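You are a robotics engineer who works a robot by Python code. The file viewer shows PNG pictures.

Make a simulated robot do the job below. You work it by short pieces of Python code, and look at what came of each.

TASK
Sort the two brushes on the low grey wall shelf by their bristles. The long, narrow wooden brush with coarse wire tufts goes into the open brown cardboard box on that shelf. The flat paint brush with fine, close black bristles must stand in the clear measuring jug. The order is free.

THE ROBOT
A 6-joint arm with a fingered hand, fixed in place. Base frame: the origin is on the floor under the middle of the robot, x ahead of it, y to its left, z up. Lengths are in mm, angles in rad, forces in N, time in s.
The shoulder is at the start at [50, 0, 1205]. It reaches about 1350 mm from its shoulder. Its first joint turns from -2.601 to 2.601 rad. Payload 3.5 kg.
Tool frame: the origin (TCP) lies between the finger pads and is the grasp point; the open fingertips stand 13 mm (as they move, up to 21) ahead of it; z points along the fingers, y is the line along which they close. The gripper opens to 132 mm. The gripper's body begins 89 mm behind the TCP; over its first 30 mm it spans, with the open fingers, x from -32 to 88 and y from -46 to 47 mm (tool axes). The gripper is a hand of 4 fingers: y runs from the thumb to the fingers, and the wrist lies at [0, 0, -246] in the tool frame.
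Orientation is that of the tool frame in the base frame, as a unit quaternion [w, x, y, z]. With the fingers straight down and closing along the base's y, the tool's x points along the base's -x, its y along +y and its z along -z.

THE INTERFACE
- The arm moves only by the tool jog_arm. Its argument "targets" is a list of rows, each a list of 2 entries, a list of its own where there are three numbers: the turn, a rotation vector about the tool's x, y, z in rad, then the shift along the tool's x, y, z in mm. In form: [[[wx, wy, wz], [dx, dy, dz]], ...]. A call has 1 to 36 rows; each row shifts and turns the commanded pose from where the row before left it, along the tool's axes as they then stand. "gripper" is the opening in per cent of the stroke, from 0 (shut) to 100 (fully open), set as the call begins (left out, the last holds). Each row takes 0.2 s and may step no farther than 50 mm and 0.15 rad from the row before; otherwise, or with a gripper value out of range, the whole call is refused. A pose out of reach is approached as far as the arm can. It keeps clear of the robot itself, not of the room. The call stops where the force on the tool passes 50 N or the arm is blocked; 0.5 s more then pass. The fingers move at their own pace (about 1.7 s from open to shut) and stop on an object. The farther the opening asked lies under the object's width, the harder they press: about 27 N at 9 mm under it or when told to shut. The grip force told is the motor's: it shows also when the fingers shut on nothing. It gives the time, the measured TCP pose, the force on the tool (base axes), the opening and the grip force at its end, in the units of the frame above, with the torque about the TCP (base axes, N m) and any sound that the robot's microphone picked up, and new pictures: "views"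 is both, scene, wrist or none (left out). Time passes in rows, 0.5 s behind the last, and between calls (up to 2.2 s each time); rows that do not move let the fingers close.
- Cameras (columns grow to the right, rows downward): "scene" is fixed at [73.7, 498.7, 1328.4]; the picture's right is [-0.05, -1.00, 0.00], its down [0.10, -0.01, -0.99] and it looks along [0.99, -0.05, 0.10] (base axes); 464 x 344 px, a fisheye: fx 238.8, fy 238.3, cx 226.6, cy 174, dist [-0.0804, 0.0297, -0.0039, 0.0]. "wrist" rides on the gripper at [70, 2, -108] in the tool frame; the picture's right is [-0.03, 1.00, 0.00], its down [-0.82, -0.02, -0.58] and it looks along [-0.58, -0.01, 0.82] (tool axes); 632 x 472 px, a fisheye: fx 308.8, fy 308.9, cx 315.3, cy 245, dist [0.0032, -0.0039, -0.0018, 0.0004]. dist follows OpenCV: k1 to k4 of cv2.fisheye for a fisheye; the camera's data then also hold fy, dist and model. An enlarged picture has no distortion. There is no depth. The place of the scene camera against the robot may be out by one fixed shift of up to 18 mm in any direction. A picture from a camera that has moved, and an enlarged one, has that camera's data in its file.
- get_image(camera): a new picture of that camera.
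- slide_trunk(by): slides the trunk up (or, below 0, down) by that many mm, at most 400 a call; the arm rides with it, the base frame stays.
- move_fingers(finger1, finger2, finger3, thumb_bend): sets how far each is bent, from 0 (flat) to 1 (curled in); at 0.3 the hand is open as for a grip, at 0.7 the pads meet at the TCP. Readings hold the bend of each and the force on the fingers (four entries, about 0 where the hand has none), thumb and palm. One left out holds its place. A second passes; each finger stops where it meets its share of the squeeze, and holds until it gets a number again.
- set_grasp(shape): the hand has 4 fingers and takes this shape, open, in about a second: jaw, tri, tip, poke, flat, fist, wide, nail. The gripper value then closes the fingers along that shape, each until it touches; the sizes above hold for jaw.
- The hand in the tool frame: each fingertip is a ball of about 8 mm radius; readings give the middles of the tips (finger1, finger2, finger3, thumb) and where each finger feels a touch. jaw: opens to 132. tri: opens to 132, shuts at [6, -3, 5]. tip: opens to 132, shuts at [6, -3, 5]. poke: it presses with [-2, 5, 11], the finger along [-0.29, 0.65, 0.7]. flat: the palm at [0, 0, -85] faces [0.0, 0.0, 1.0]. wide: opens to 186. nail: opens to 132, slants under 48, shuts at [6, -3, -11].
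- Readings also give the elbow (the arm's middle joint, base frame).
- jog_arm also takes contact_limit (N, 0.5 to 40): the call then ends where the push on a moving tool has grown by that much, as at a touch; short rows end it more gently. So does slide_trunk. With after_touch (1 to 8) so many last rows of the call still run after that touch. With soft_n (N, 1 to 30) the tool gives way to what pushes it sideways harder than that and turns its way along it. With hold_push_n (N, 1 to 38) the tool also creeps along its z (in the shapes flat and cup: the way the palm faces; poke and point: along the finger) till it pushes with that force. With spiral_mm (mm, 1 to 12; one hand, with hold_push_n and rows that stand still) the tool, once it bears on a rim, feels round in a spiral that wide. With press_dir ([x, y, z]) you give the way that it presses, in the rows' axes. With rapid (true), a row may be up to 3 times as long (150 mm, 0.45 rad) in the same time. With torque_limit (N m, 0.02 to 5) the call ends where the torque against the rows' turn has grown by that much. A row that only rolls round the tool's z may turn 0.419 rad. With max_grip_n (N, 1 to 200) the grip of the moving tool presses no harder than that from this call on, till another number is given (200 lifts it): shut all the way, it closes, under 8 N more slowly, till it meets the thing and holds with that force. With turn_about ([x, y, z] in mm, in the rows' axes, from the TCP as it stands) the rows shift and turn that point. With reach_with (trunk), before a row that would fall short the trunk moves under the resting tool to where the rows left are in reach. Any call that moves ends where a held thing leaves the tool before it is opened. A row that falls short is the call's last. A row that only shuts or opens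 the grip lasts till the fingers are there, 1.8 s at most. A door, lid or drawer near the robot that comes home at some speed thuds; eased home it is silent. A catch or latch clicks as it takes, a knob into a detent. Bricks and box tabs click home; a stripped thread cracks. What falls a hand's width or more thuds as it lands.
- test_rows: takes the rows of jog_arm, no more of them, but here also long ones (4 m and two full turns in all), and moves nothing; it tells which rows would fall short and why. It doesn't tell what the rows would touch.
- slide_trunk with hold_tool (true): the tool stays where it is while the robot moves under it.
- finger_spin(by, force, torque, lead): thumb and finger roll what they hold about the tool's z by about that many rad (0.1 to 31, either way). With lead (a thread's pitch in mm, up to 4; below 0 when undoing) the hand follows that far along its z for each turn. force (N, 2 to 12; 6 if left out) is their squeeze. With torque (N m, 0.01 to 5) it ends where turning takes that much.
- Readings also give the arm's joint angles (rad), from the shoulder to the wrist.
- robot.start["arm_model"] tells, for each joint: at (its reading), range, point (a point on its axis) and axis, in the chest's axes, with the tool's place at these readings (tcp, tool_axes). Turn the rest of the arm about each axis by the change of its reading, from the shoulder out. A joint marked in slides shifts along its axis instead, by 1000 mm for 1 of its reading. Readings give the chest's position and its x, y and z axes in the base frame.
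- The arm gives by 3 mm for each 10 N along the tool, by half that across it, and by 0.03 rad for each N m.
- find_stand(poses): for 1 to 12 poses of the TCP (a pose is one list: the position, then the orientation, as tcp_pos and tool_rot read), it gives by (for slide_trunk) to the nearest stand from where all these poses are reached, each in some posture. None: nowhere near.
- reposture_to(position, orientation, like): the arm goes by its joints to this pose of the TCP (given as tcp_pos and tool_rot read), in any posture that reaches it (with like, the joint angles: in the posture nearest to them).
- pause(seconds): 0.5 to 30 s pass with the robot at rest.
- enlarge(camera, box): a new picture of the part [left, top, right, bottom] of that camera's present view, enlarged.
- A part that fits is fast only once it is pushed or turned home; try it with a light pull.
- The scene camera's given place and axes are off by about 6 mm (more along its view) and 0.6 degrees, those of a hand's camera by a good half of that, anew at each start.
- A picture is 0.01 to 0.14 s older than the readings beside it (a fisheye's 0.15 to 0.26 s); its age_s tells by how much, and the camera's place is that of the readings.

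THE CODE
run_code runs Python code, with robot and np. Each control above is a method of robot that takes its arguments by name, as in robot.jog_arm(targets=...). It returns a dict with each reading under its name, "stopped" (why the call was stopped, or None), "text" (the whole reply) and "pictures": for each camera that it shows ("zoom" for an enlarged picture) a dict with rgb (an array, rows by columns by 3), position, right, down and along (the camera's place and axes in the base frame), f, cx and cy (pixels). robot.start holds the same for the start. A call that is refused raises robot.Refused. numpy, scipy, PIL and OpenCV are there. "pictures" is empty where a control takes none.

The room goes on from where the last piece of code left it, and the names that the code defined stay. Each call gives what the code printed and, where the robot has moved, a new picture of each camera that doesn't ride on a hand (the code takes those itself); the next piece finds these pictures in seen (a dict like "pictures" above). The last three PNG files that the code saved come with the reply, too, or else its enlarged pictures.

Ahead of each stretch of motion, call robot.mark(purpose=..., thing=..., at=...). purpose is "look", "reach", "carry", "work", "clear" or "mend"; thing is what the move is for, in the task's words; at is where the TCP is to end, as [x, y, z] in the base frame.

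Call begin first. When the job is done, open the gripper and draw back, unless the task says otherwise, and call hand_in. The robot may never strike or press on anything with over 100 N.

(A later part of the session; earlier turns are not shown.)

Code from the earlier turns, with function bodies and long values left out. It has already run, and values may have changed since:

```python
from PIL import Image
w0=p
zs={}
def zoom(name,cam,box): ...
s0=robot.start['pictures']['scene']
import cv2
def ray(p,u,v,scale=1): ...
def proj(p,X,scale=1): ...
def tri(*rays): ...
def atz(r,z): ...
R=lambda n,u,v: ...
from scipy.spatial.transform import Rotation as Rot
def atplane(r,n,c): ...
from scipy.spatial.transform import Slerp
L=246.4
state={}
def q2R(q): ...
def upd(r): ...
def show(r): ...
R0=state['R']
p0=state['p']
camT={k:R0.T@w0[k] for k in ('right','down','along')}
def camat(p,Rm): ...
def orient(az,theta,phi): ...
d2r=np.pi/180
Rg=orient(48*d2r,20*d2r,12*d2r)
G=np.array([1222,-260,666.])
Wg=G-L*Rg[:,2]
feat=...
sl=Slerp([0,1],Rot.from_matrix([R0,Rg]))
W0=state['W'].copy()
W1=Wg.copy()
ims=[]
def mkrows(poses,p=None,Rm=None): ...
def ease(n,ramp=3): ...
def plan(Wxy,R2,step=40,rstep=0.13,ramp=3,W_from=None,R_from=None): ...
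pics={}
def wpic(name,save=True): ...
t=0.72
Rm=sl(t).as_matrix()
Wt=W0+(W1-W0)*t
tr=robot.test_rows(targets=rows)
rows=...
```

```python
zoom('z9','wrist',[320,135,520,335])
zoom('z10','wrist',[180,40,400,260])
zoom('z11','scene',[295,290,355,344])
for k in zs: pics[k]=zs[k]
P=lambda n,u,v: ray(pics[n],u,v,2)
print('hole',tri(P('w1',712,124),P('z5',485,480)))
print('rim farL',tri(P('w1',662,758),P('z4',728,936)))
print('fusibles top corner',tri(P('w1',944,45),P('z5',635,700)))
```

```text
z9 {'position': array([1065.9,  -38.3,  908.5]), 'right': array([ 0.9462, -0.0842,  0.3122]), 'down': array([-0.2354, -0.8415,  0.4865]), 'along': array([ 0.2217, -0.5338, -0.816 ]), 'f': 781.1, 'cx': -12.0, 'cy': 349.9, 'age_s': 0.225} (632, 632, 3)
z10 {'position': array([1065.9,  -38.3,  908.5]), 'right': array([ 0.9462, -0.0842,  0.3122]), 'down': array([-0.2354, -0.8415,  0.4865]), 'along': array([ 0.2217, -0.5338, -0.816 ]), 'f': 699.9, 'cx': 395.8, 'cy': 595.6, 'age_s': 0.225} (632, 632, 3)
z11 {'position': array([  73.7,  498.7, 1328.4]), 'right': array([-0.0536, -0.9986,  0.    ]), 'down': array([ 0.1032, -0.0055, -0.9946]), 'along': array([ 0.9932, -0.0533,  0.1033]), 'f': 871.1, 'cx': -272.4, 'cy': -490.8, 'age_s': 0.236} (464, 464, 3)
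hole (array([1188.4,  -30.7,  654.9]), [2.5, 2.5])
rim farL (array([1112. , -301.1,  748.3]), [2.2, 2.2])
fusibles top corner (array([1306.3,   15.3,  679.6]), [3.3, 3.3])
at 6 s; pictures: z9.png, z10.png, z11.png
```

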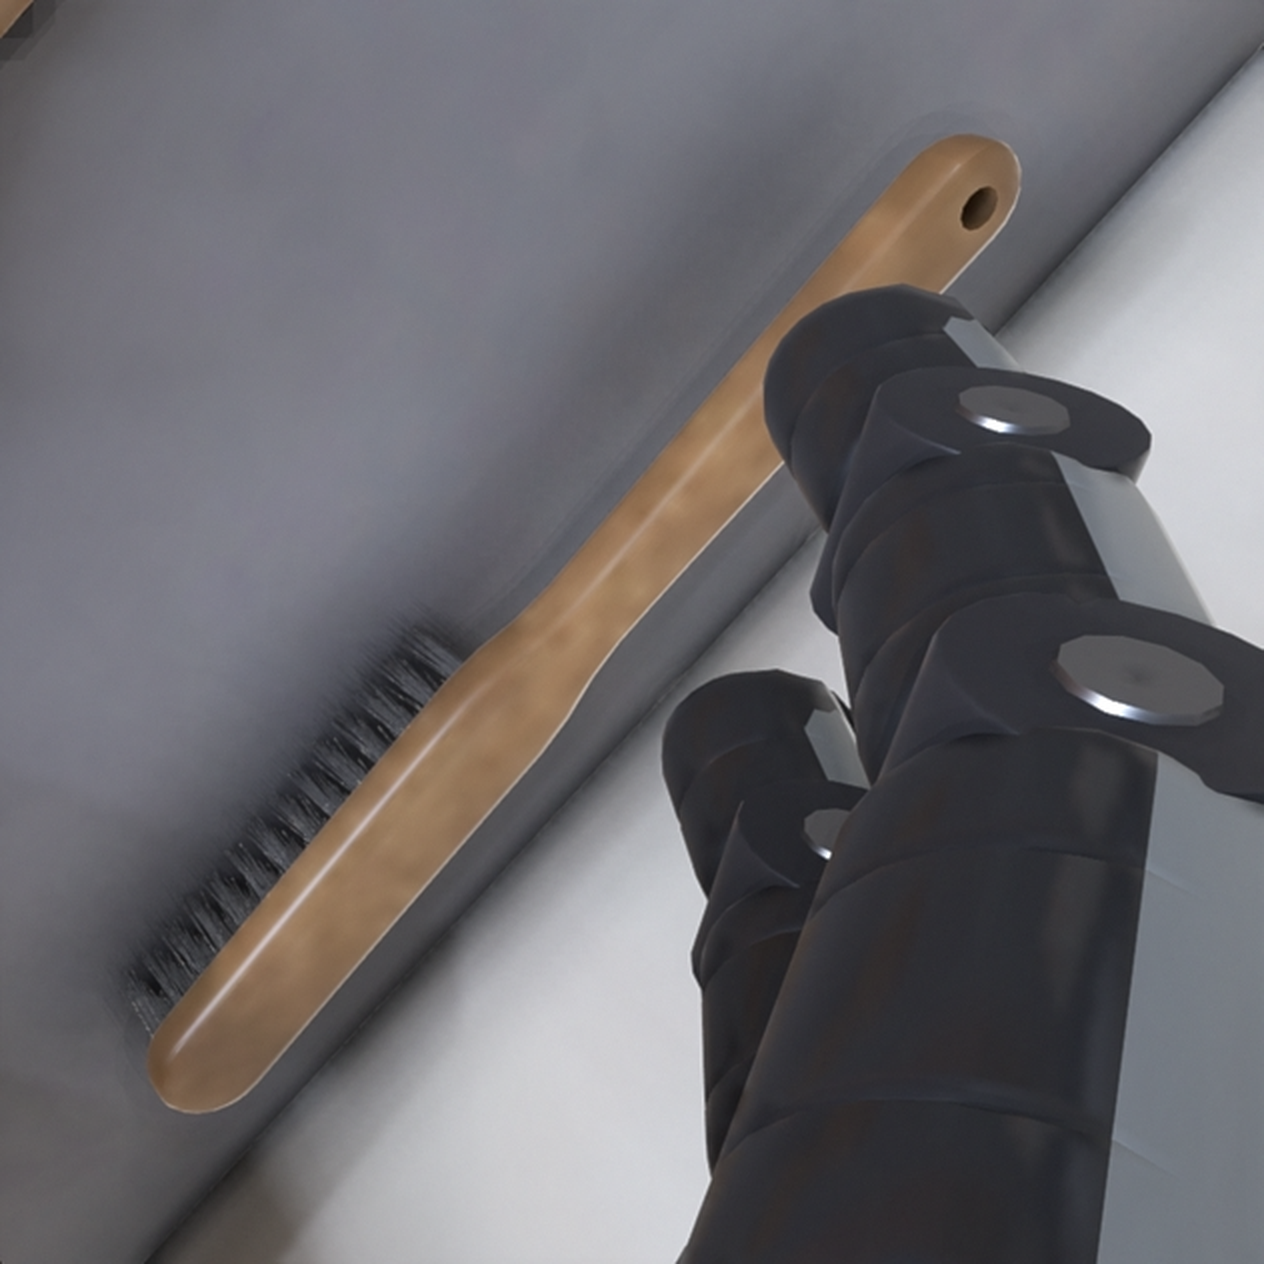

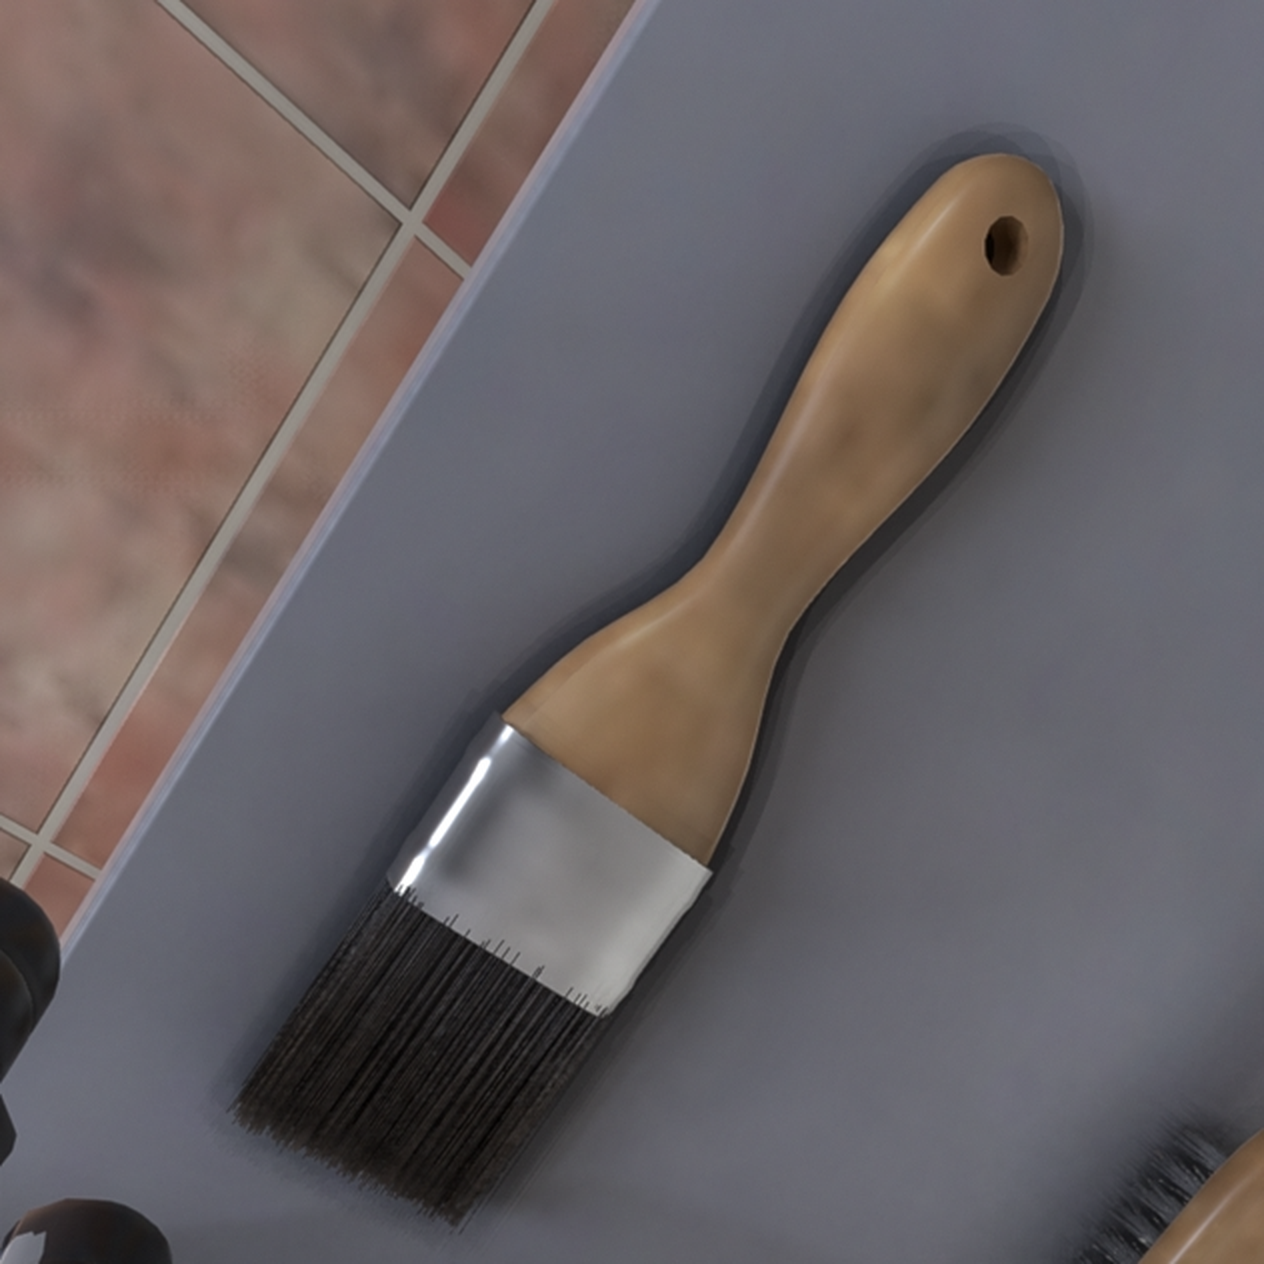

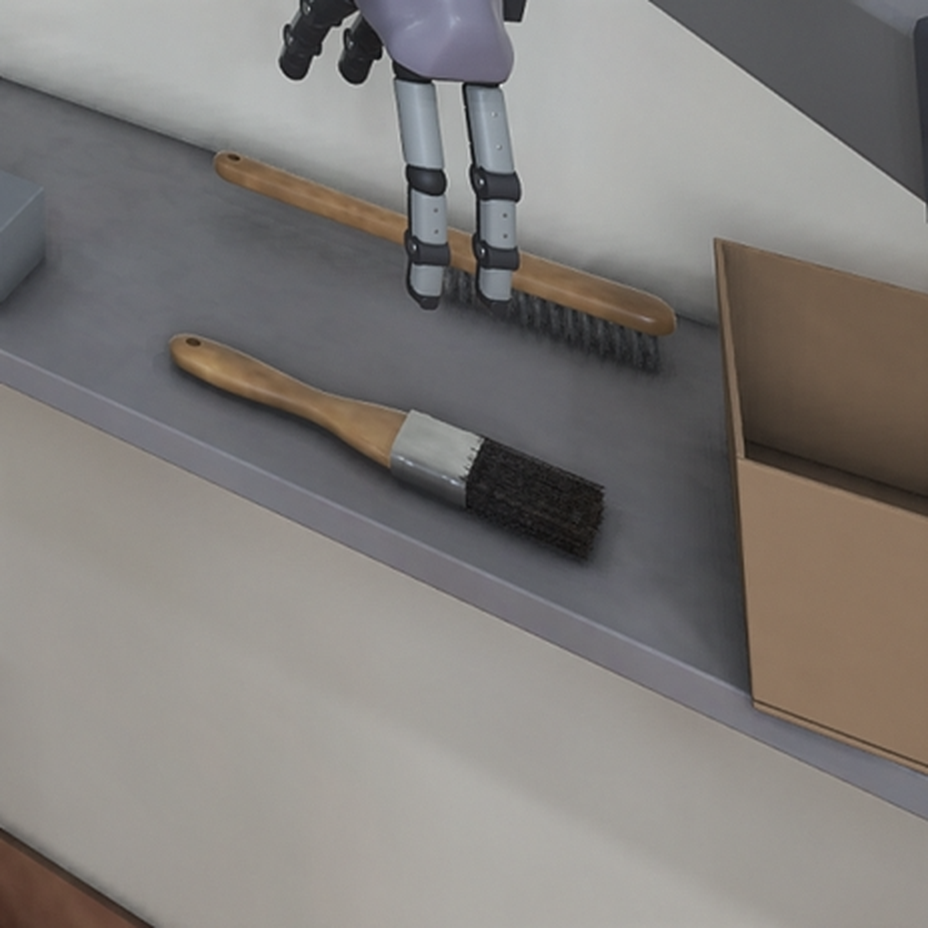

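```python
pics['w0']=w0
for n,u,v in [('z4',1181,215),('z5',1177,33),('z10',410,218),('z10',40,845),('w1',487,122),('w1',327,351),('w1',116,227),('z2',262,857),('z6',33,838)]:
    print(n,u,v,atz(P(n,u,v),0))
for u,v in [(343,117),(265,193),(183,127),(252,40)]:
    print('w0',u,v,atz(ray(w0,u,v),0))
Image.fromarray(w0['rgb']).resize((1264,944),Image.LANCZOS).save('w0.png')
print(state['r']['fingertips'],state['p'],state['R'])
for ft in state['r']['fingertips']:
    print(proj(pics['z11'],state['p']+state['R']@np.array(ft),2))
for ft in robot.start['fingertips']:
    print(proj(pics['z8'],p0+R0@np.array(ft),2),proj(pics['z1'],p0+R0@np.array(ft),2),proj(pics['z4'],p0+R0@np.array(ft),2))
```

```text
z4 1181 215 [ 888.1 -268.7    0. ]
z5 1177 33 [1455.2  297.1    0. ]
z10 410 218 [1159.1   16.3    0. ]
z10 40 845 [ 878.  -268.8    0. ]
w1 487 122 [1160.   15.    0.]
w1 327 351 [ 872.1 -265.2    0. ]
w1 116 227 [592.1  16.7   0. ]
z2 262 857 [ 873.7 -238.1    0. ]
z6 33 838 [ 871.2 -235.1    0. ]
w0 343 117 [887.  311.3   0. ]
w0 265 193 [1173.4   15.7    0. ]
w0 183 127 [ 883.1 -267.     0. ]
w0 252 40 [603.   17.7   0. ]
[[18.5, 73.9, 5.0], [-17.6, 74.6, 5.5], [-17.8, -74.0, 5.3], [18.4, -74.2, 5.4]] [1094.3 -103.1  800.8] [[ 0.03943297  0.94857817  0.3140772 ]
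 [ 0.99700979 -0.05825659  0.05077056]
 [ 0.06645692  0.31113601 -0.94803896]]
[319.93465331  36.01726956]
[377.93559106  39.55891739]
[521.88319181 259.7958621 ]
[453.9515925  256.01365323]
[287.93054086 717.704849  ] [-53.41319451 277.83755467] [2172.00447305  403.54398802]
[274.27164988 694.38782017] [-87.72190252 219.26931992] [2099.56213692  621.32298411]
[429.43041156 688.77949408] [302.00934691 205.18220097] [1147.79191479  643.09034269]
[451.44635891 712.27009202] [357.30949611 264.18641049] [1059.22020074  429.45667902]
at 6 s; pictures: w0.png
```

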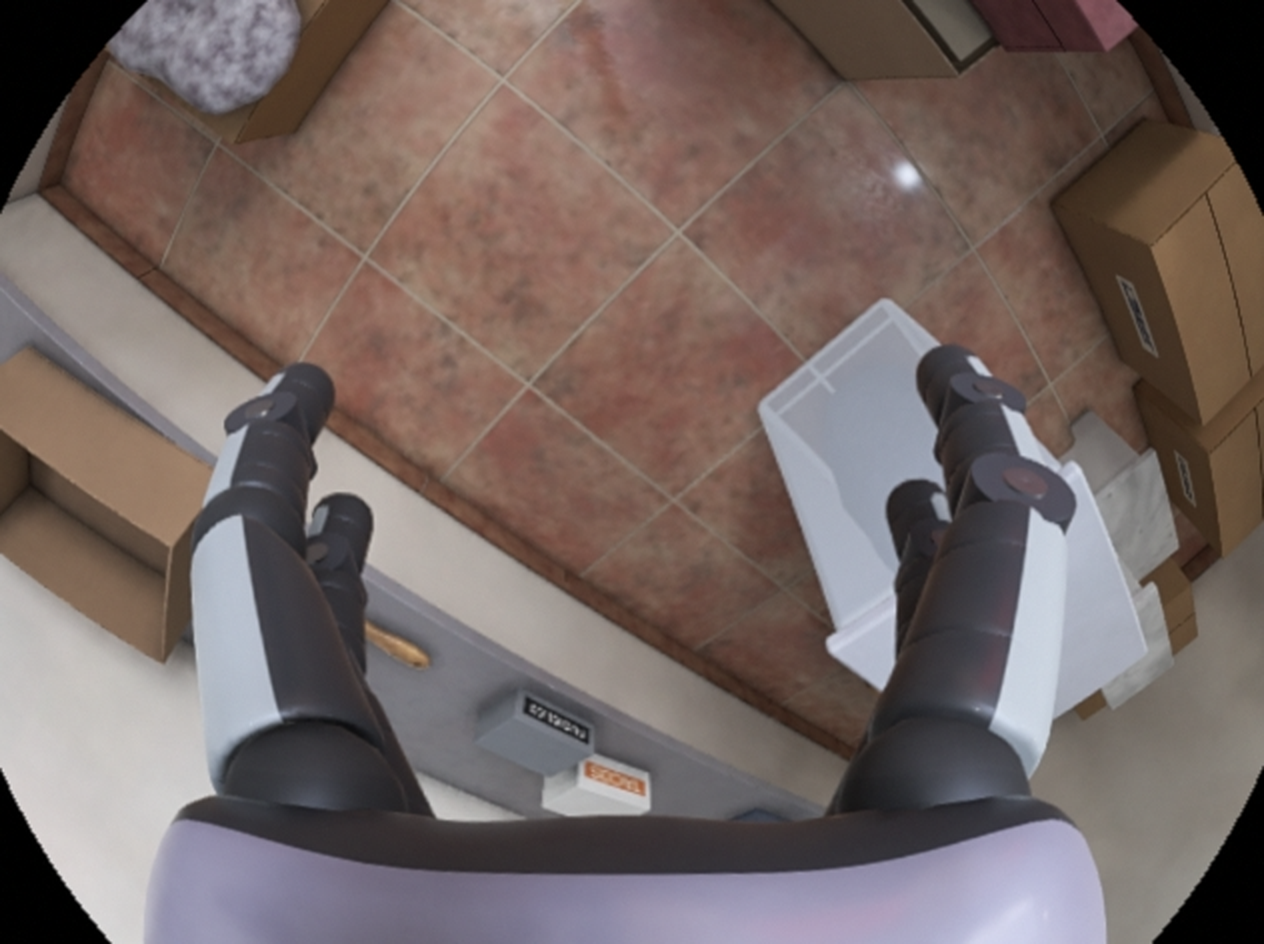

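```python
from scipy.optimize import least_squares
def is_scene(p): return np.linalg.norm(np.array(p['position'])-s0['position'])<0.5
def corr(p,x):
    c=dict(p); B=np.column_stack([p['right'],p['down'],p['along']])
    U,_,Vt=np.linalg.svd(B); B=U@Vt
    e=x[:6] if is_scene(p) else x[6:12]
    B2=B@Rot.from_rotvec(e[3:]*1e-3).as_matrix()
    c['position']=np.array(p['position'])+B@e[:3]; c['right'],c['down'],c['along']=B2.T
    return c
obs={
 'phole':[('z5',485,480),('z10',1007,245),('z11',192,342),('w1',712,124)],
 'rimFL':[('z4',728,936),('w1',662,758),('z11',715,239),('w0',164,661)],
 'rimNL':[('z4',779,709),('z11',737,459),('w0',168,544)],
 'rimFR':[('z4',5,718),('z2',351,156)],
 'botNR':[('z4',226,268),('z2',441,369),('w0',28,347)],
 'tA':[('z4',1181,215),('z10',40,845),('z2',262,857),('z6',33,838),('w0',365,258)],
 'tB':[('z10',410,218),('w0',530,385),('w1',487,122)],
 'tC':[('w1',116,227),('w0',504,81)],
 'whole':[('z9',979,208),('z11',234,157)],
 'fus':[('z5',635,700),('w1',944,45),('z11',44,187)],
 'fer1':[('z10',711,871),('z11',410,410)],
 'fer2':[('z10',607,1015),('z11',484,438)],
}
known=[]
pA,RA=state['p'].copy(),state['R'].copy(); ftA=np.array(state['r']['fingertips']); ft0=np.array(robot.start['fingertips'])
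for i,uv in zip(range(4),[(293,66),(353,70),(494,298),(425,293)]): known.append((pA+RA@ftA[i],'z11',*uv))
known+= [(p0+R0@ft0[2],'z1',265,250),(p0+R0@ft0[3],'z1',322,311),(p0+R0@ft0[0],'z8',273,735),(p0+R0@ft0[3],'z8',437,731)]
def BA(obs,known,floor=('tA','tB','tC'),verbose=True):
    names=list(obs); X0=[tri(*[P(*o) for o in obs[k]])[0] for k in names]
    def res(x):
        out=[x[:3]/12,x[3:6]/8,x[6:9]/2.5,x[9:12]/5]
        cs={}
        def C(n):
            if n not in cs: cs[n]=corr(pics[n],x)
            return cs[n]
        for i,k in enumerate(names):
            X=x[12+3*i:15+3*i]
            for n,u,v in obs[k]:
                sig=np.hypot(1.5,2*pics[n]['f']*0.0012)
                out.append((proj(C(n),X,2)-[u,v])/sig)
            if k in floor: out.append([X[2]/1.0])
        for X,n,u,v in known: out.append((proj(C(n),X,2)-[u,v])/(2*pics[n]['f']*0.003))
        return np.concatenate(out)
    s=least_squares(res,np.concatenate([np.zeros(12)]+X0),loss='soft_l1')
    x=s.x; pts={k:x[12+3*i:15+3*i] for i,k in enumerate(names)}
    if verbose:
        print('cost',s.cost,'scene',x[:6].round(1),'wrist',x[6:12].round(1))
        for k in names: print(k,pts[k].round(1),[(o[0],(proj(corr(pics[o[0]],x),pts[k],2)-o[1:]).round(1).tolist()) for o in obs[k]])
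        print([(proj(corr(pics[n],x),X,2)-[u,v]).round(1).tolist() for X,n,u,v in known])
    return x[:12],pts
cx,pts=BA(obs,known)
Q=lambda n,u,v: ray(corr(pics[n],cx),u,v,2)
```

```text
cost 12.822520370738056 scene [  9.9 -13.1   0.2   2.7   2.9  -3.8] wrist [ 1.7  0.2 -3.1  4.   2.1  3.7]
phole [1194.2  -30.5  648.7] [('z5', [-0.5, -0.7]), ('z10', [-0.7, -0.7]), ('z11', [0.5, -0.1]), ('w1', [1.8, 0.8])]
rimFL [1115.1 -308.6  743. ] [('z4', [0.6, -1.5]), ('w1', [0.3, 1.5]), ('z11', [-0.2, 1.1]), ('w0', [0.1, 3.1])]
rimNL [ 940.5 -179.1  745.2] [('z4', [-0.4, -2.0]), ('z11', [0.6, -0.9]), ('w0', [3.7, 3.4])]
rimFR [ 935.  -541.3  746.9] [('z4', [-0.1, 0.2]), ('z2', [-0.2, 0.6])]
botNR [ 763.  -416.5  637. ] [('z4', [-0.6, 0.7]), ('z2', [-0.6, 1.1]), ('w0', [1.2, -0.5])]
tA [ 882.1 -263.7   -0. ] [('z4', [-0.4, 0.6]), ('z10', [-0.1, -0.4]), ('z2', [0.2, 2.6]), ('z6', [0.4, -2.3]), ('w0', [0.9, -0.4])]
tB [1164.3   21.3    0. ] [('z10', [0.3, 0.5]), ('w0', [0.6, 0.1]), ('w1', [-0.7, -0.6])]
tC [596.7  22.3   0. ] [('w1', [0.4, -0.2]), ('w0', [-0.2, -0.4])]
whole [1346.5 -135.8  675.1] [('z9', [-0.1, 0.1]), ('z11', [-0.5, -0.2])]
fus [1310.3   16.7  677.9] [('z5', [-1.1, 0.2]), ('w1', [-0.1, -0.0]), ('z11', [-2.3, 0.5])]
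fer1 [1129.4 -129.5  648.2] [('z10', [0.1, -0.4]), ('z11', [2.0, -0.4])]
fer2 [1103.9 -155.2  648.4] [('z10', [-0.0, 0.3]), ('z11', [-1.1, 0.4])]
[[2.2, -0.2], [0.2, -0.5], [-0.1, -4.1], [1.1, -3.0], [1.8, -0.9], [-1.6, -0.6], [0.1, 1.1], [-0.2, -0.3]]
at 6 s; pictures: none, as the robot has not moved
```

```python
def nn(X): return round(float((X[0]-X[1])/np.sqrt(2)),1)
print('box bottom far-left',tri(Q('w1',603,623),Q('z11',735,440)))
for zz in (630,634,638):
    print(zz,'front edge',[nn(atz(Q(*o),zz)) for o in [('z10',640,15),('z10',70,945),('z5',1263,748),('z4',0,75),('z11',0,350),('z2',927,612)]],
      'wall',[nn(atz(Q(*o),zz)) for o in [('z9',150,1260),('z9',1262,45),('z5',445,803),('z11',35,90),('z2',780,357)]])
print('wire head end',tri(Q('z9',178,1092),Q('z11',674,322)))
print('wire first tuft foot',tri(Q('z9',412,612),Q('z11',447,302)),'last',tri(Q('z9',125,985),Q('z11',648,372)))
for zz in (668,674):
    print(zz,'far edge',[atz(Q('z9',*q),zz).tolist() for q in [(260,1078),(570,718),(640,620),(940,295)]])
    print(zz,'near highlight',[atz(Q('z9',*q),zz).tolist() for q in [(172,1060),(465,700),(600,580),(960,165)]])
print('near lower edge',[atz(Q('z9',*q),660).tolist() for q in [(165,1022),(480,650),(560,572),(920,157)]])
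print('paint')
for nm,q,zz in [('handle tip',(1025,158),644),('wide L',(830,320),642),('wide R',(990,405),644),('neck L',(715,545),642),('neck R',(812,605),644),('fer L',(498,712),644),('fer R',(711,871),646),('fer2 L',(387,880),644),('fer2 R',(612,1012),646),('br L',(230,1112),642),('br R',(460,1228),645)]:
    print(nm,atz(Q('z10',*q),zz))
zoom('z12','scene',[430,300,464,334]); pics['z12']=zs['z12']
zoom('z13','scene',[444,324,464,344]); pics['z13']=zs['z13']
```

```text
box bottom far-left (array([1116.4, -312.1,  632.9]), [1.9, 1.9])
630 front edge [801.8, 802.3, 804.5, 802.6, 808.4, 812.7] wall [1135.5, 1134.5, 1137.8, 1134.9, 1137.8]
634 front edge [801.5, 802.0, 800.0, 798.1, 802.1, 806.6] wall [1130.5, 1129.4, 1130.3, 1126.9, 1129.8]
638 front edge [801.2, 801.7, 795.5, 793.7, 795.9, 800.3] wall [1125.5, 1124.4, 1122.8, 1118.8, 1121.8]
wire head end (array([1176.6, -325.6,  661.1]), [0.5, 0.5])
wire first tuft foot (array([1252.8, -227. ,  631. ]), [1.8, 1.8]) last (array([1172.9, -306.1,  637.2]), [1.9, 1.9])
668 far edge [[1195.1, -321.1, 668.0], [1271.4, -238.8, 668.0], [1286.5, -217.3, 668.0], [1350.1, -155.9, 668.0]]
668 near highlight [[1172.1, -305.8, 668.0], [1243.2, -226.0, 668.0], [1274.3, -204.3, 668.0], [1347.0, -129.0, 668.0]]
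674 far edge [[1191.9, -314.1, 674.0], [1266.4, -233.8, 674.0], [1281.1, -212.8, 674.0], [1343.2, -153.0, 674.0]]
674 near highlight [[1169.5, -299.2, 674.0], [1238.9, -221.3, 674.0], [1269.2, -200.1, 674.0], [1340.1, -126.7, 674.0]]
near lower edge [[1174.0, -301.5, 660.0], [1251.7, -219.9, 660.0], [1270.2, -205.1, 660.0], [1345.1, -128.7, 660.0]]
paint
handle tip [1200.   -18.4  644. ]
wide L [1163.7  -38.9  642. ]
wide R [1193.   -54.6  644. ]
neck L [1138.9  -71.7  642. ]
neck R [1155.9  -84.   644. ]
fer L [1094.3  -94.   644. ]
fer R [1129.8 -130.3  646. ]
fer2 L [1067.9 -120.7  644. ]
fer2 R [1105.4 -155.8  646. ]
br L [1027.6 -161.3  642. ]
br R [1065.1 -198.3  645. ]
z12 {'position': array([  73.7,  498.7, 1328.4]), 'right': array([-0.0536, -0.9986,  0.    ]), 'down': array([ 0.1032, -0.0055, -0.9946]), 'along': array([ 0.9932, -0.0533,  0.1033]), 'f': 389.2, 'cx': -370.8, 'cy': -370.8, 'age_s': 0.236} (464, 464, 3)
Traceback (most recent call last):
  File "code12", line 16, in <module>
    zoom('z13','scene',[444,324,464,344]); pics['z13']=zs['z13']
    ~~~~^^^^^^^^^^^^^^^^^^^^^^^^^^^^^^^^^
  File "code2", line 3, in zoom
    r=robot.enlarge(camera=cam,box=box)
Refused: the op, or a key or number that it needs
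at 6 s; pictures: z12.png
```

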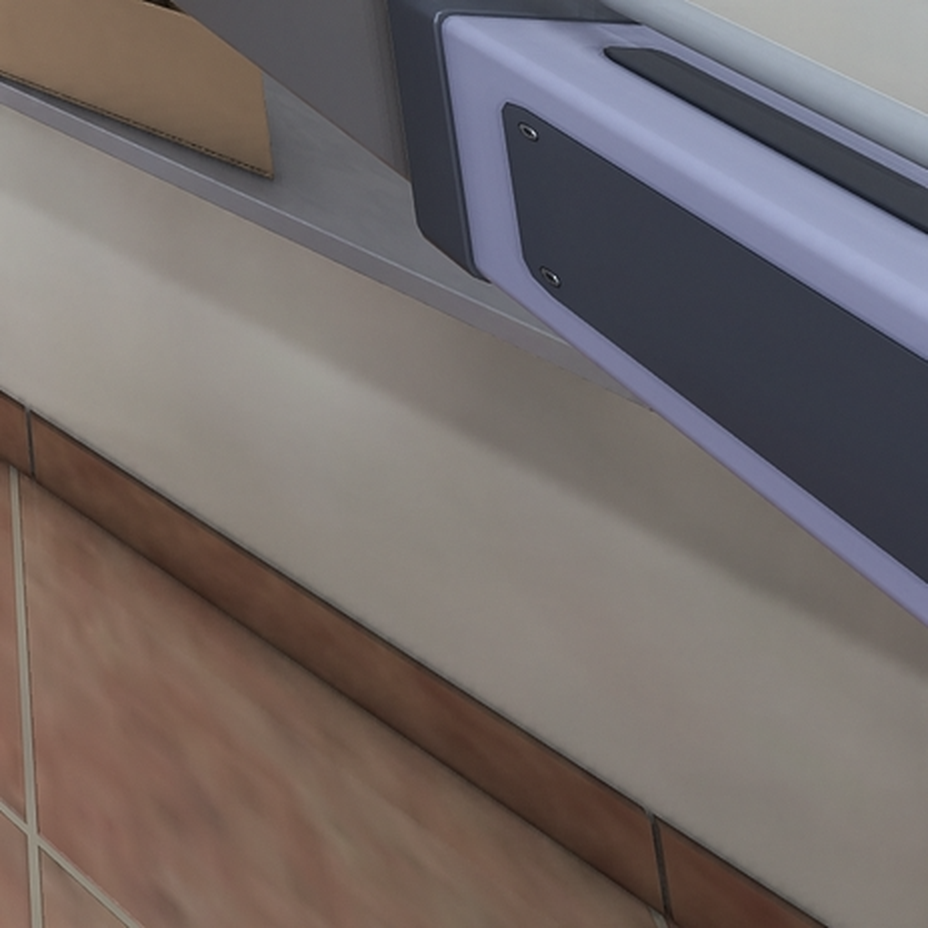

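```python
az=47.6*d2r; a=np.array([np.cos(az),np.sin(az),0])
C=np.array([1174,-324,664.])+65*a
Rg=orient(az,19*d2r,13*d2r)
G=C+3*Rg[:,2]; Wg=G-L*Rg[:,2]; print(C,G,Wg,np.hypot(Wg[0]-50,Wg[1]))
for xx in (-18,18):
    for yy in (-30,30): print((G+Rg@[xx,yy,5]).round(1))
rows,poses=plan(Wg,Rg,step=35)
tr=robot.test_rows(targets=rows); print(len(rows),tr['text'])
if 'every row is in reach' in tr['text']:
    robot.mark(purpose='reach',thing='wire brush',at=G.round().tolist())
    show(upd(robot.jog_arm(targets=rows,gripper=34)))
    wpic('w2')
    print(state['r']['fingertips'])
```

```text
[1217.82965519 -276.00040286  664.        ] [1218.98747726 -276.14376836  661.23614501] [1123.89169139 -264.36868165  888.24076797] 1105.953961376335
[1189.1 -271.1  643. ]
[1231.  -309.4  662.6]
[1210.8 -243.4  650.7]
[1252.7 -281.7  670.2]
9 every row is in reach
fingertips at the last pose, as now bent (base frame): [[1283.0, -310.0, 831.0], [1261.0, -337.0, 823.0], [1158.0, -243.0, 775.0], [1180.0, -215.0, 782.0]]
{'stopped': None, 'time_s': 8.6, 'tcp_pos': [1219.5, -276.6, 807.0], 'tool_rot': [0.107, 0.889, 0.41, 0.17], 'contact_force': [-0.5, 0.3, -0.2], 'moment': [-0.03, 0.01, 0.02], 'width': 45.5, 'gripper_force': 0.0, 'finger forces': [0.1, 0.0, 0.0, 0.0, 0.0, 0.0], 'joint angles': [0.243, 0.0, 0.312, 0.312, 0.051, -1.171, 0.452], 'chest position': [-0.9, -0.1, 1034.5]}
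[[18.1, 30.1, 4.7], [-17.7, 30.3, 6.2], [-18.1, -30.2, 4.5], [17.6, -30.6, 5.6]]
at 9 s; pictures: scene, w2.png
```

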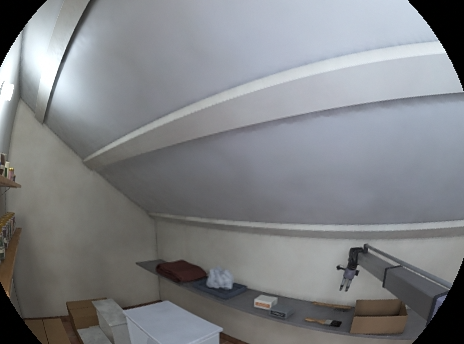

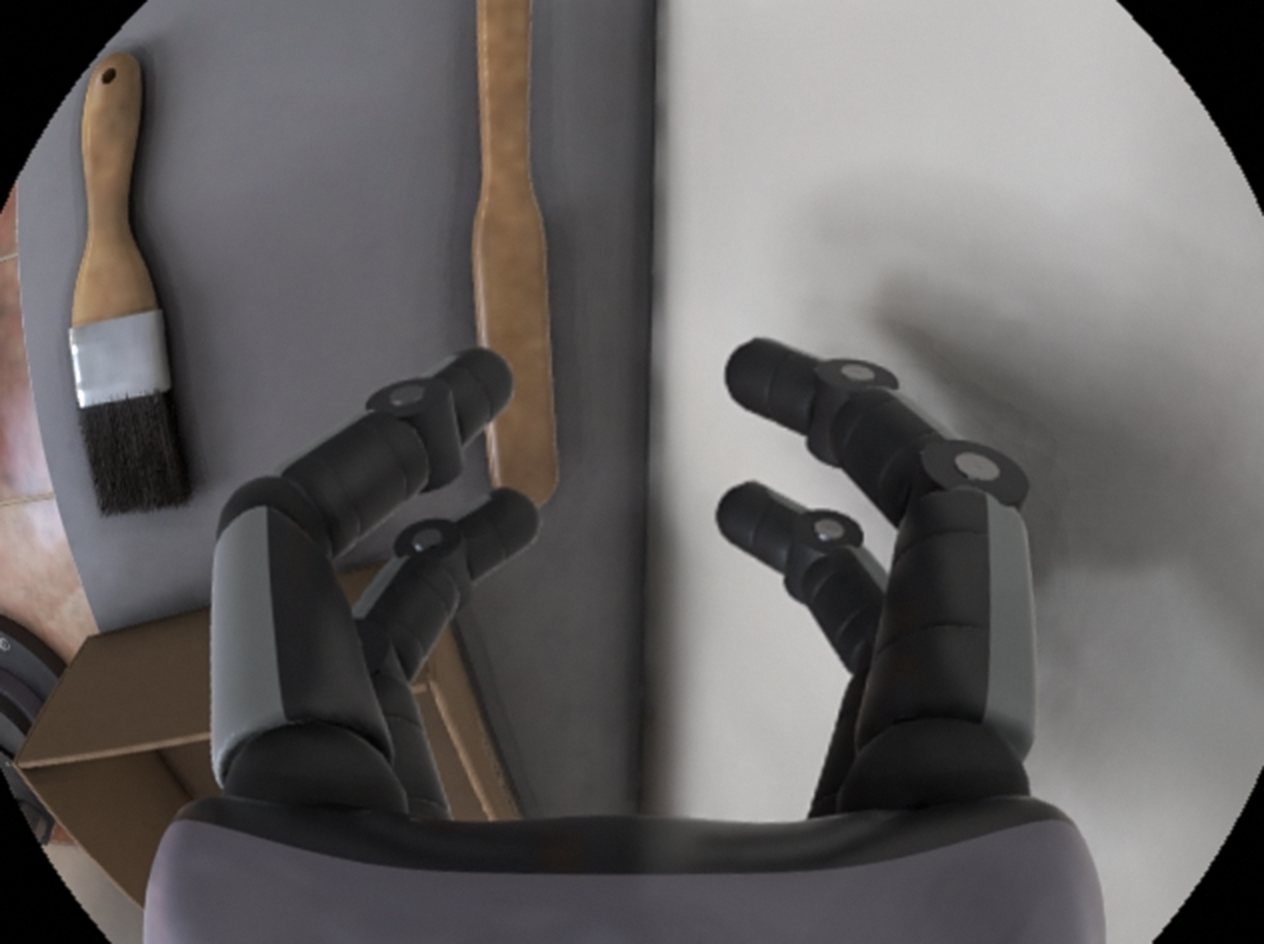

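```python
obs['phole'].append(('w2',108,76)); obs['rimNL'].append(('w2',19,766)); obs['fer1'].append(('w2',161,310)); obs['fer2'].append(('w2',170,388))
obs['botNL']=[('w2',90,635),('z11',753,706)]
zoom('z14','wrist',[170,60,370,260]); pics['z14']=zs['z14']
cx,pts=BA(obs,known)
for zz in (664,668):
    print(zz)
    for l,r_ in [((474,250),(546,250)),((478,330),(550,330)),((490,465),(557,465)),((481,130),(528,130)),((477,10),(531,10))]:
        A=atz(Q('w2',*l),zz);B=atz(Q('w2',*r_),zz); M=(A+B)/2
        print(M.round(1),'w',np.linalg.norm(A-B).round(1),'off',((M-C)@np.array([a[1],-a[0],0])).round(1),'along',((M-C)@a).round(1))
print([nn(atz(Q('w2',*o),633)) for o in [(657,20),(650,400),(640,780)]])
```

```text
z14 {'position': array([1221.3, -219.5,  923.6]), 'right': array([ 0.679 , -0.6591,  0.3233]), 'down': array([-0.7331, -0.5846,  0.3476]), 'along': array([-0.0401, -0.473 , -0.8801]), 'f': 788.1, 'cx': 467.4, 'cy': 590.3, 'age_s': 0.232} (632, 632, 3)
cost 20.385605393205037 scene [  7.3 -14.1  -3.1   4.8   5.5  -3.2] wrist [ 3.4  1.6 -4.4  2.7 -0.2  8.4]
phole [1195.9  -31.7  649.5] [('z5', [0.8, -0.5]), ('z10', [-0.9, -0.4]), ('z11', [-0.4, -2.1]), ('w1', [1.7, 0.9]), ('w2', [0.2, 0.5])]
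rimFL [1115.1 -311.4  743.6] [('z4', [0.6, -1.6]), ('w1', [0.2, 0.9]), ('z11', [0.3, 0.1]), ('w0', [0.1, 3.0])]
rimNL [ 942.  -183.2  743.9] [('z4', [-1.6, -1.9]), ('z11', [2.9, -1.6]), ('w0', [3.3, 3.4]), ('w2', [-0.6, -2.2])]
rimFR [ 932.7 -543.2  747.5] [('z4', [-0.0, 0.1]), ('z2', [-0.1, 0.3])]
botNR [ 761.1 -418.   636.5] [('z4', [-0.6, 0.7]), ('z2', [-0.5, 0.8]), ('w0', [1.2, -0.6])]
tA [ 8.815e+02 -2.635e+02 -2.000e-01] [('z4', [-0.7, 0.3]), ('z10', [-0.6, -0.4]), ('z2', [0.1, 1.8]), ('z6', [0.3, -3.4]), ('w0', [0.7, -0.6])]
tB [1166.1   20.6    0. ] [('z10', [0.3, 0.5]), ('w0', [0.5, 0.1]), ('w1', [-0.7, -0.6])]
tC [597.4  24.7   0. ] [('w1', [0.4, -0.2]), ('w0', [-0.2, -0.5])]
whole [1350.9 -139.3  674. ] [('z9', [-0.1, 0.2]), ('z11', [-1.0, -0.3])]
fus [1312.4   14.9  679. ] [('z5', [-0.4, 0.1]), ('w1', [-0.6, 0.3]), ('z11', [-2.3, -1.0])]
fer1 [1131.6 -132.7  644.2] [('z10', [1.4, 0.1]), ('z11', [3.2, 4.7]), ('w2', [-1.7, -0.2])]
fer2 [1105.5 -158.6  644.7] [('z10', [1.8, 0.1]), ('z11', [0.8, 5.5]), ('w2', [-1.7, 0.4])]
botNL [ 942.2 -180.8  634.5] [('w2', [0.1, 0.2]), ('z11', [-0.4, 0.2])]
[[-0.1, 1.4], [-2.4, 0.9], [-2.7, -3.8], [-1.3, -2.5], [1.0, -1.1], [-2.5, -1.3], [0.7, 1.1], [-0.6, -0.6]]
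664
[1253.8 -242.6  664. ] w 30.7 off 4.1 along 48.9
[1230.  -267.8  664. ] w 31.5 off 3.5 along 14.3
[1187.6 -312.5  664. ] w 31.2 off 2.4 along -47.3
[1289.4 -203.9  664. ] w 19.8 off 4.2 along 101.5
[1328.8 -162.3  664. ] w 23.2 off 5.3 along 158.8
668
[1253.4 -242.3  668. ] w 30.3 off 3.5 along 48.9
[1229.8 -267.1  668. ] w 31.0 off 2.9 along 14.7
[1188.2 -311.2  668. ] w 30.7 off 1.8 along -45.9
[1288.4 -204.1  668. ] w 19.6 off 3.7 along 100.6
[1327.2 -163.2  668. ] w 22.8 off 4.7 along 157.1
[1135.5, 1133.5, 1131.8]
at 9 s; pictures: z14.png
```

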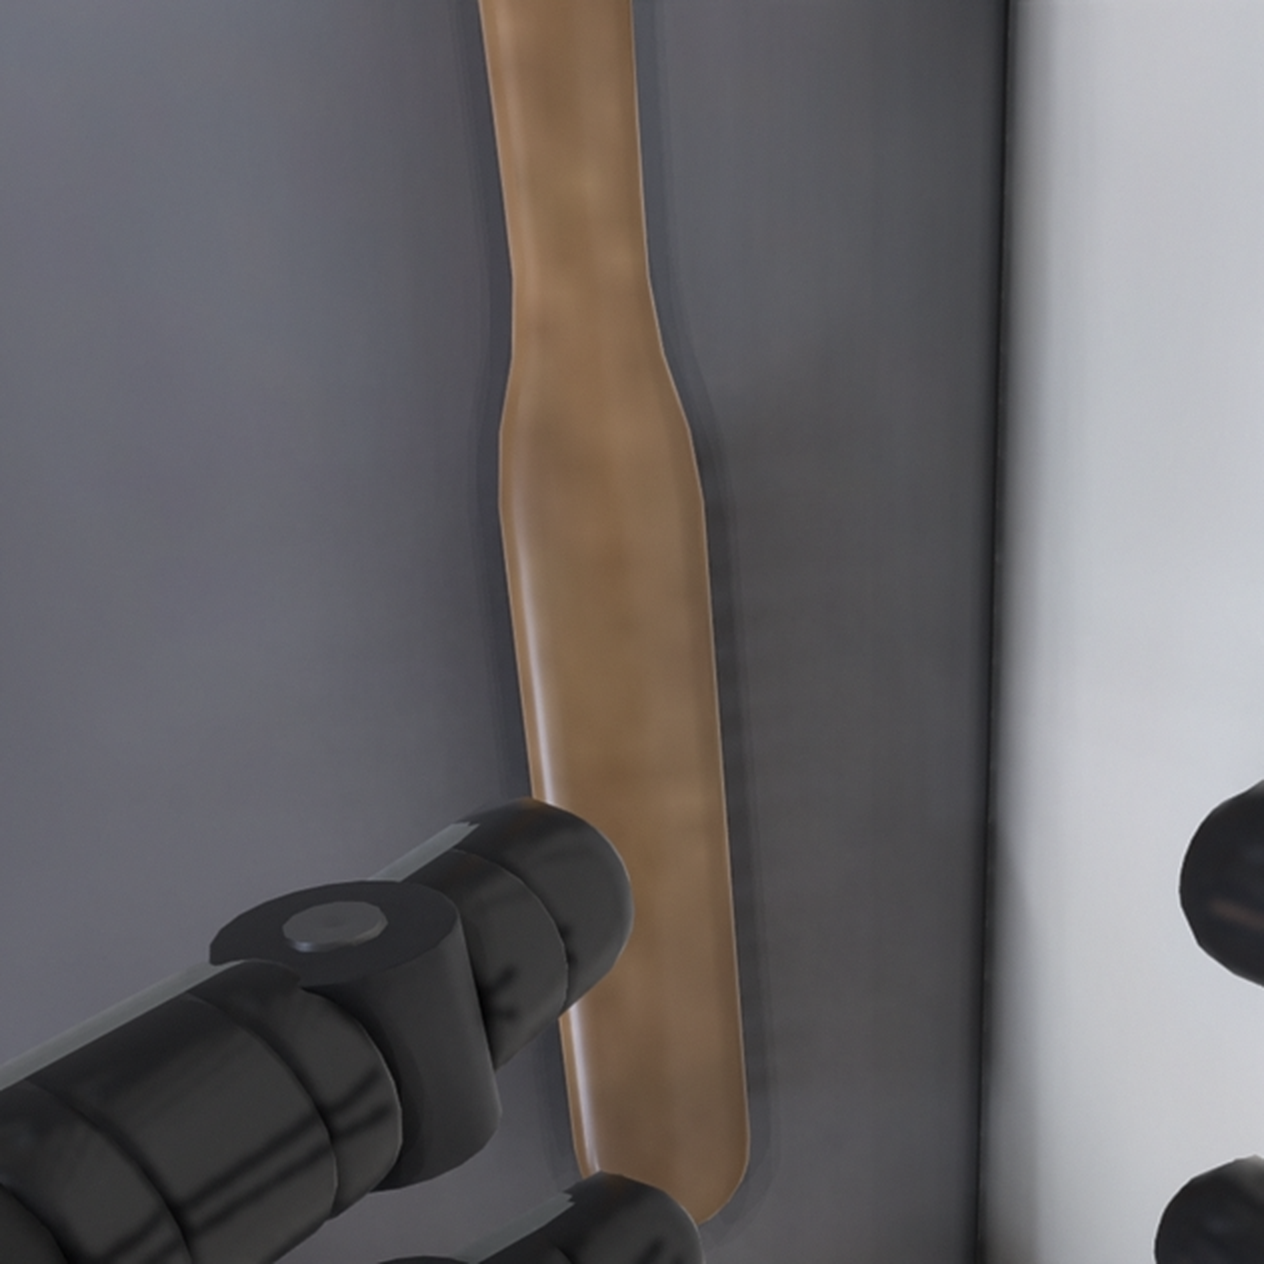

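```python
ft=np.array(state['r']['fingertips'])
for f_ in ft: print(proj(corr(pics['w2'],cx),state['p']+state['R']@f_,2).round(),proj(pics['w2'],state['p']+state['R']@f_,2).round())
show(upd(robot.slide_trunk(by=-108)))
wpic('w3')
zoom('z15','scene',[310,285,370,340]); pics['z15']=zs['z15']
```

```text
[749. 370.] [770. 374.]
[738. 503.] [755. 509.]
[491. 515.] [500. 520.]
[466. 381.] [476. 381.]
{'stopped': None, 'time_s': 10.3, 'tcp_pos': [1218.2, -277.3, 699.0], 'tool_rot': [0.107, 0.889, 0.411, 0.17], 'contact_force': [0.3, -0.6, -1.1], 'moment': [0.02, 0.0, 0.02], 'width': 45.4, 'gripper_force': 0.0, 'finger forces': [0.1, 0.0, 0.1, 0.0, 0.0, 0.0], 'joint angles': [0.241, 0.0, 0.312, 0.312, 0.049, -1.169, 0.452], 'chest position': [0.8, -0.3, 926.3]}
z15 {'position': array([  73.7,  498.7, 1328.4]), 'right': array([-0.0536, -0.9986,  0.    ]), 'down': array([ 0.1032, -0.0055, -0.9946]), 'along': array([ 0.9932, -0.0533,  0.1033]), 'f': 823.8, 'cx': -329.5, 'cy': -448.5, 'age_s': 0.242} (464, 464, 3)
at 10 s; pictures: scene, w3.png, z15.png
```

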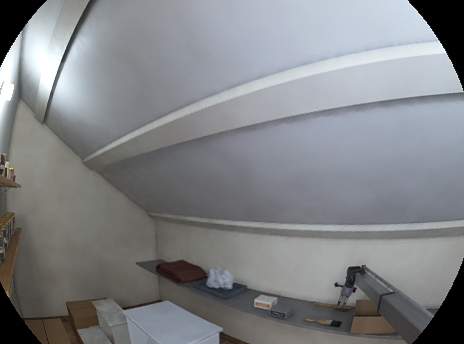

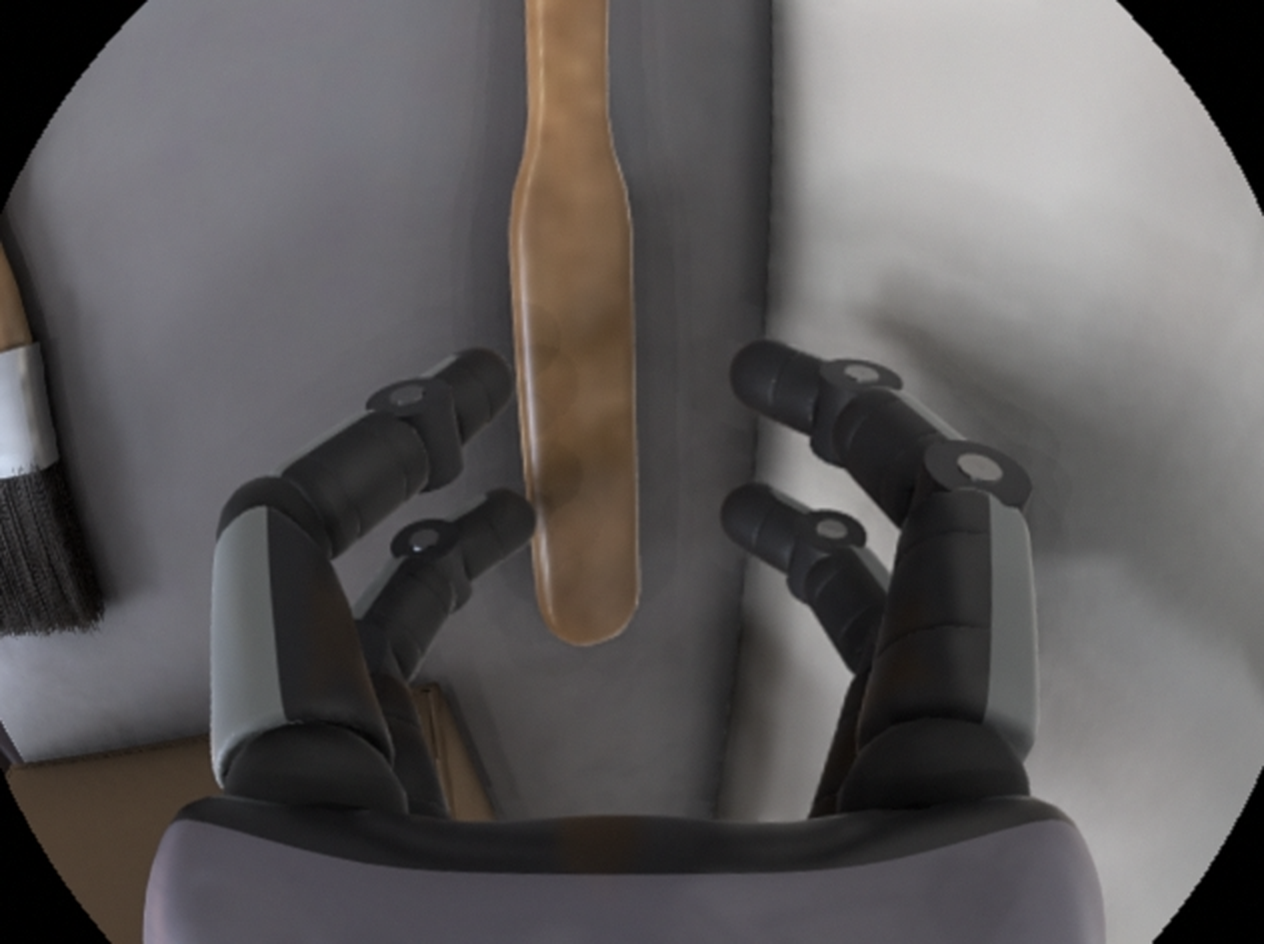

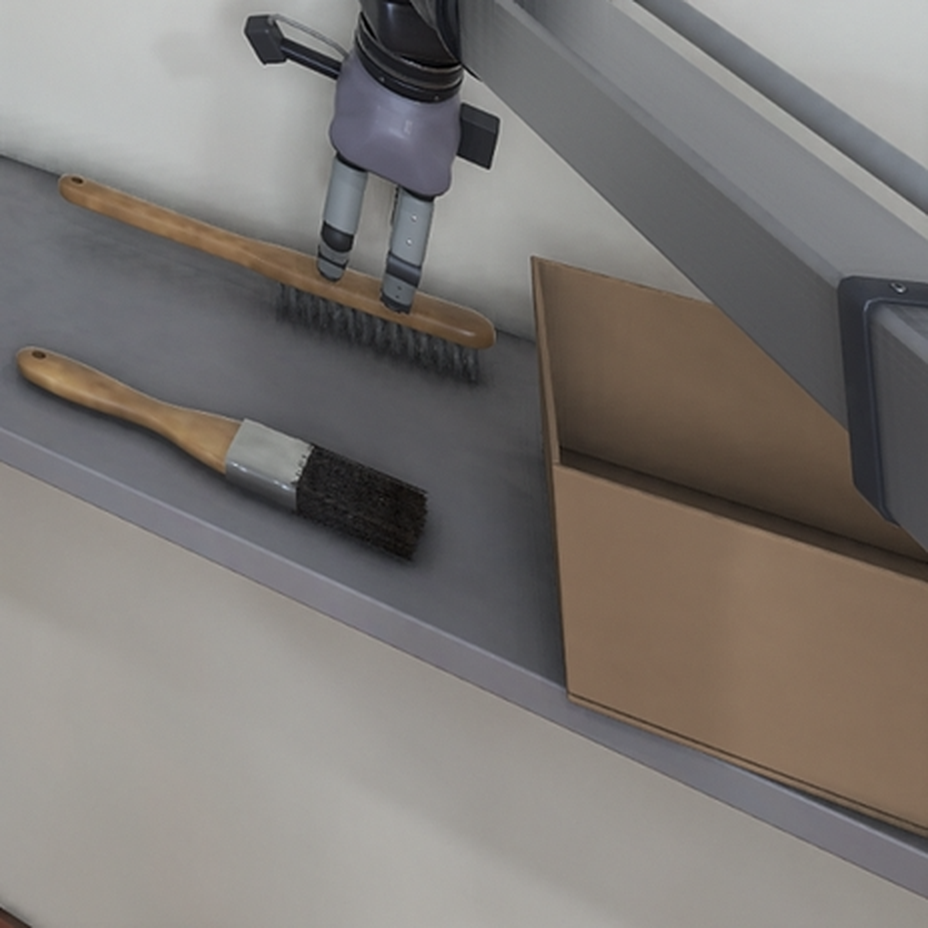

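```python
ft=np.array(state['r']['fingertips'])
for f_,uv in zip(ft,[(762,372),(749,512),(508,517),(479,380)]): known.append((state['p']+state['R']@f_,'w3',*uv))
cx,pts=BA(obs,known,verbose=False); print(cx.round(1))
nv=np.array([a[1],-a[0],0])
for f_ in ft:
    X=state['p']+state['R']@f_; print('tip off',((X-C)@nv).round(1),'along',((X-C)@a).round(1),'z',X[2].round(1),proj(corr(pics['w3'],cx),X,2).round())
for zz in (660,664,668):
    print(zz)
    for nme,l,r_ in [('w3',(511,250),(633,250)),('w3',(524,450),(637,450)),('w3',(537,580),(639,580)),('w2',(474,250),(546,250)),('w2',(490,465),(557,465))]:
        A=atz(Q(nme,*l),zz);B=atz(Q(nme,*r_),zz); M=(A+B)/2
        print(nme,'edges',((A-C)@nv).round(1),((B-C)@nv).round(1),'along',((M-C)@a).round(1))
print(tri(Q('w3',588,645),Q('z9',178,1092),Q('z15',494,337)))
```

```text
[  7.7 -14.   -2.    3.9   5.2  -3.5   1.4   2.2  -4.6   4.6   1.9   7.1]
tip off 29.8 along 17.9 z 708.5 [762. 373.]
tip off 33.0 along -16.7 z 699.5 [750. 505.]
tip off -24.6 along -17.2 z 681.0 [503. 517.]
tip off -27.2 along 17.8 z 687.5 [479. 382.]
660
w3 edges -14.3 18.6 along 45.3
w3 edges -14.7 17.9 along -10.1
w3 edges -15.0 17.3 along -51.9
w2 edges -12.5 18.6 along 48.9
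w2 edges -14.2 17.1 along -48.6
664
w3 edges -14.8 17.2 along 45.3
w3 edges -15.3 16.5 along -8.7
w3 edges -15.6 15.9 along -49.5
w2 edges -12.8 17.8 along 48.8
w2 edges -14.4 16.3 along -47.3
668
w3 edges -15.3 15.8 along 45.2
w3 edges -15.9 15.2 along -7.4
w3 edges -16.0 14.5 along -47.1
w2 edges -13.3 16.9 along 48.7
w2 edges -14.8 15.6 along -45.9
(array([1170.8, -323.9,  666.1]), [3.5, 3.3, 1.8])
at 10 s; pictures: none, as the robot has not moved
```

```python
r=upd(robot.slide_trunk(by=-37,contact_limit=5)); show(r)
if r['stopped'] is None:
    r=upd(robot.jog_arm(targets=[[[0,0,0],[0,0,0]]],gripper=0,max_grip_n=18)); print(r['text'])
wpic('w4')
zoom('z16','scene',[310,285,370,340]); pics['z16']=zs['z16']
```

```text
{'stopped': None, 'time_s': 13.1, 'tcp_pos': [1218.4, -276.9, 663.2], 'tool_rot': [0.107, 0.889, 0.411, 0.17], 'contact_force': [-0.3, 0.5, 0.9], 'moment': [-0.01, -0.01, -0.01], 'width': 45.4, 'gripper_force': 0.1, 'finger forces': [0.1, 0.1, 0.5, 0.1, 0.1, 0.0], 'joint angles': [0.241, 0.0, 0.312, 0.312, 0.049, -1.169, 0.452], 'chest position': [-0.6, -0.9, 889.2]}
time_s: 14.8
tcp_pos: [1218.6, -276.9, 662.9]
tool_rot: [0.107, 0.889, 0.411, 0.169]
contact_force: [-0.1, -0.1, 0.0]
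mean force: [0.09, -0.03, 0.1]
moment: [-0.04, 0.03, -0.02]
width: 26.2
gripper_force: 17.9
shape: jaw
bend: [0.64, 0.64, 0.63, 0.62]
finger forces: [15.7, 13.1, 16.0, 0.0, 16.1, 0.1]
fingertips: [[17.6, 19.7, 3.5], [-17.6, 17.6, 4.3], [-18.4, -20.0, 4.6], [17.5, -20.6, 5.5]]
touch: [[18.6, 14.0, 3.1], [-18.5, 14.3, 1.1], [-19.0, -16.3, 6.2], [19.1, -15.9, 1.8]]
joint angles: [0.241, 0.0, 0.312, 0.312, 0.049, -1.169, 0.452]
elbow: [1025.4, -241.9, 887.6]
joints allow a turn about the tool's z of: [2.443, -3.316]
trunk travel left (down, up): [-555.0, 415.0]
chest position: [-0.4, -0.9, 889.2]
chest axes: [[1.0, 0.0, -0.0001], [0.0, 1.0, 0.0], [0.0001, 0.0, 1.0]]
z16 {'position': array([  73.7,  498.7, 1328.4]), 'right': array([-0.0536, -0.9986,  0.    ]), 'down': array([ 0.1032, -0.0055, -0.9946]), 'along': array([ 0.9932, -0.0533,  0.1033]), 'f': 823.8, 'cx': -329.5, 'cy': -448.5, 'age_s': 0.233} (464, 464, 3)
at 15 s; pictures: scene, w4.png, z16.png
```

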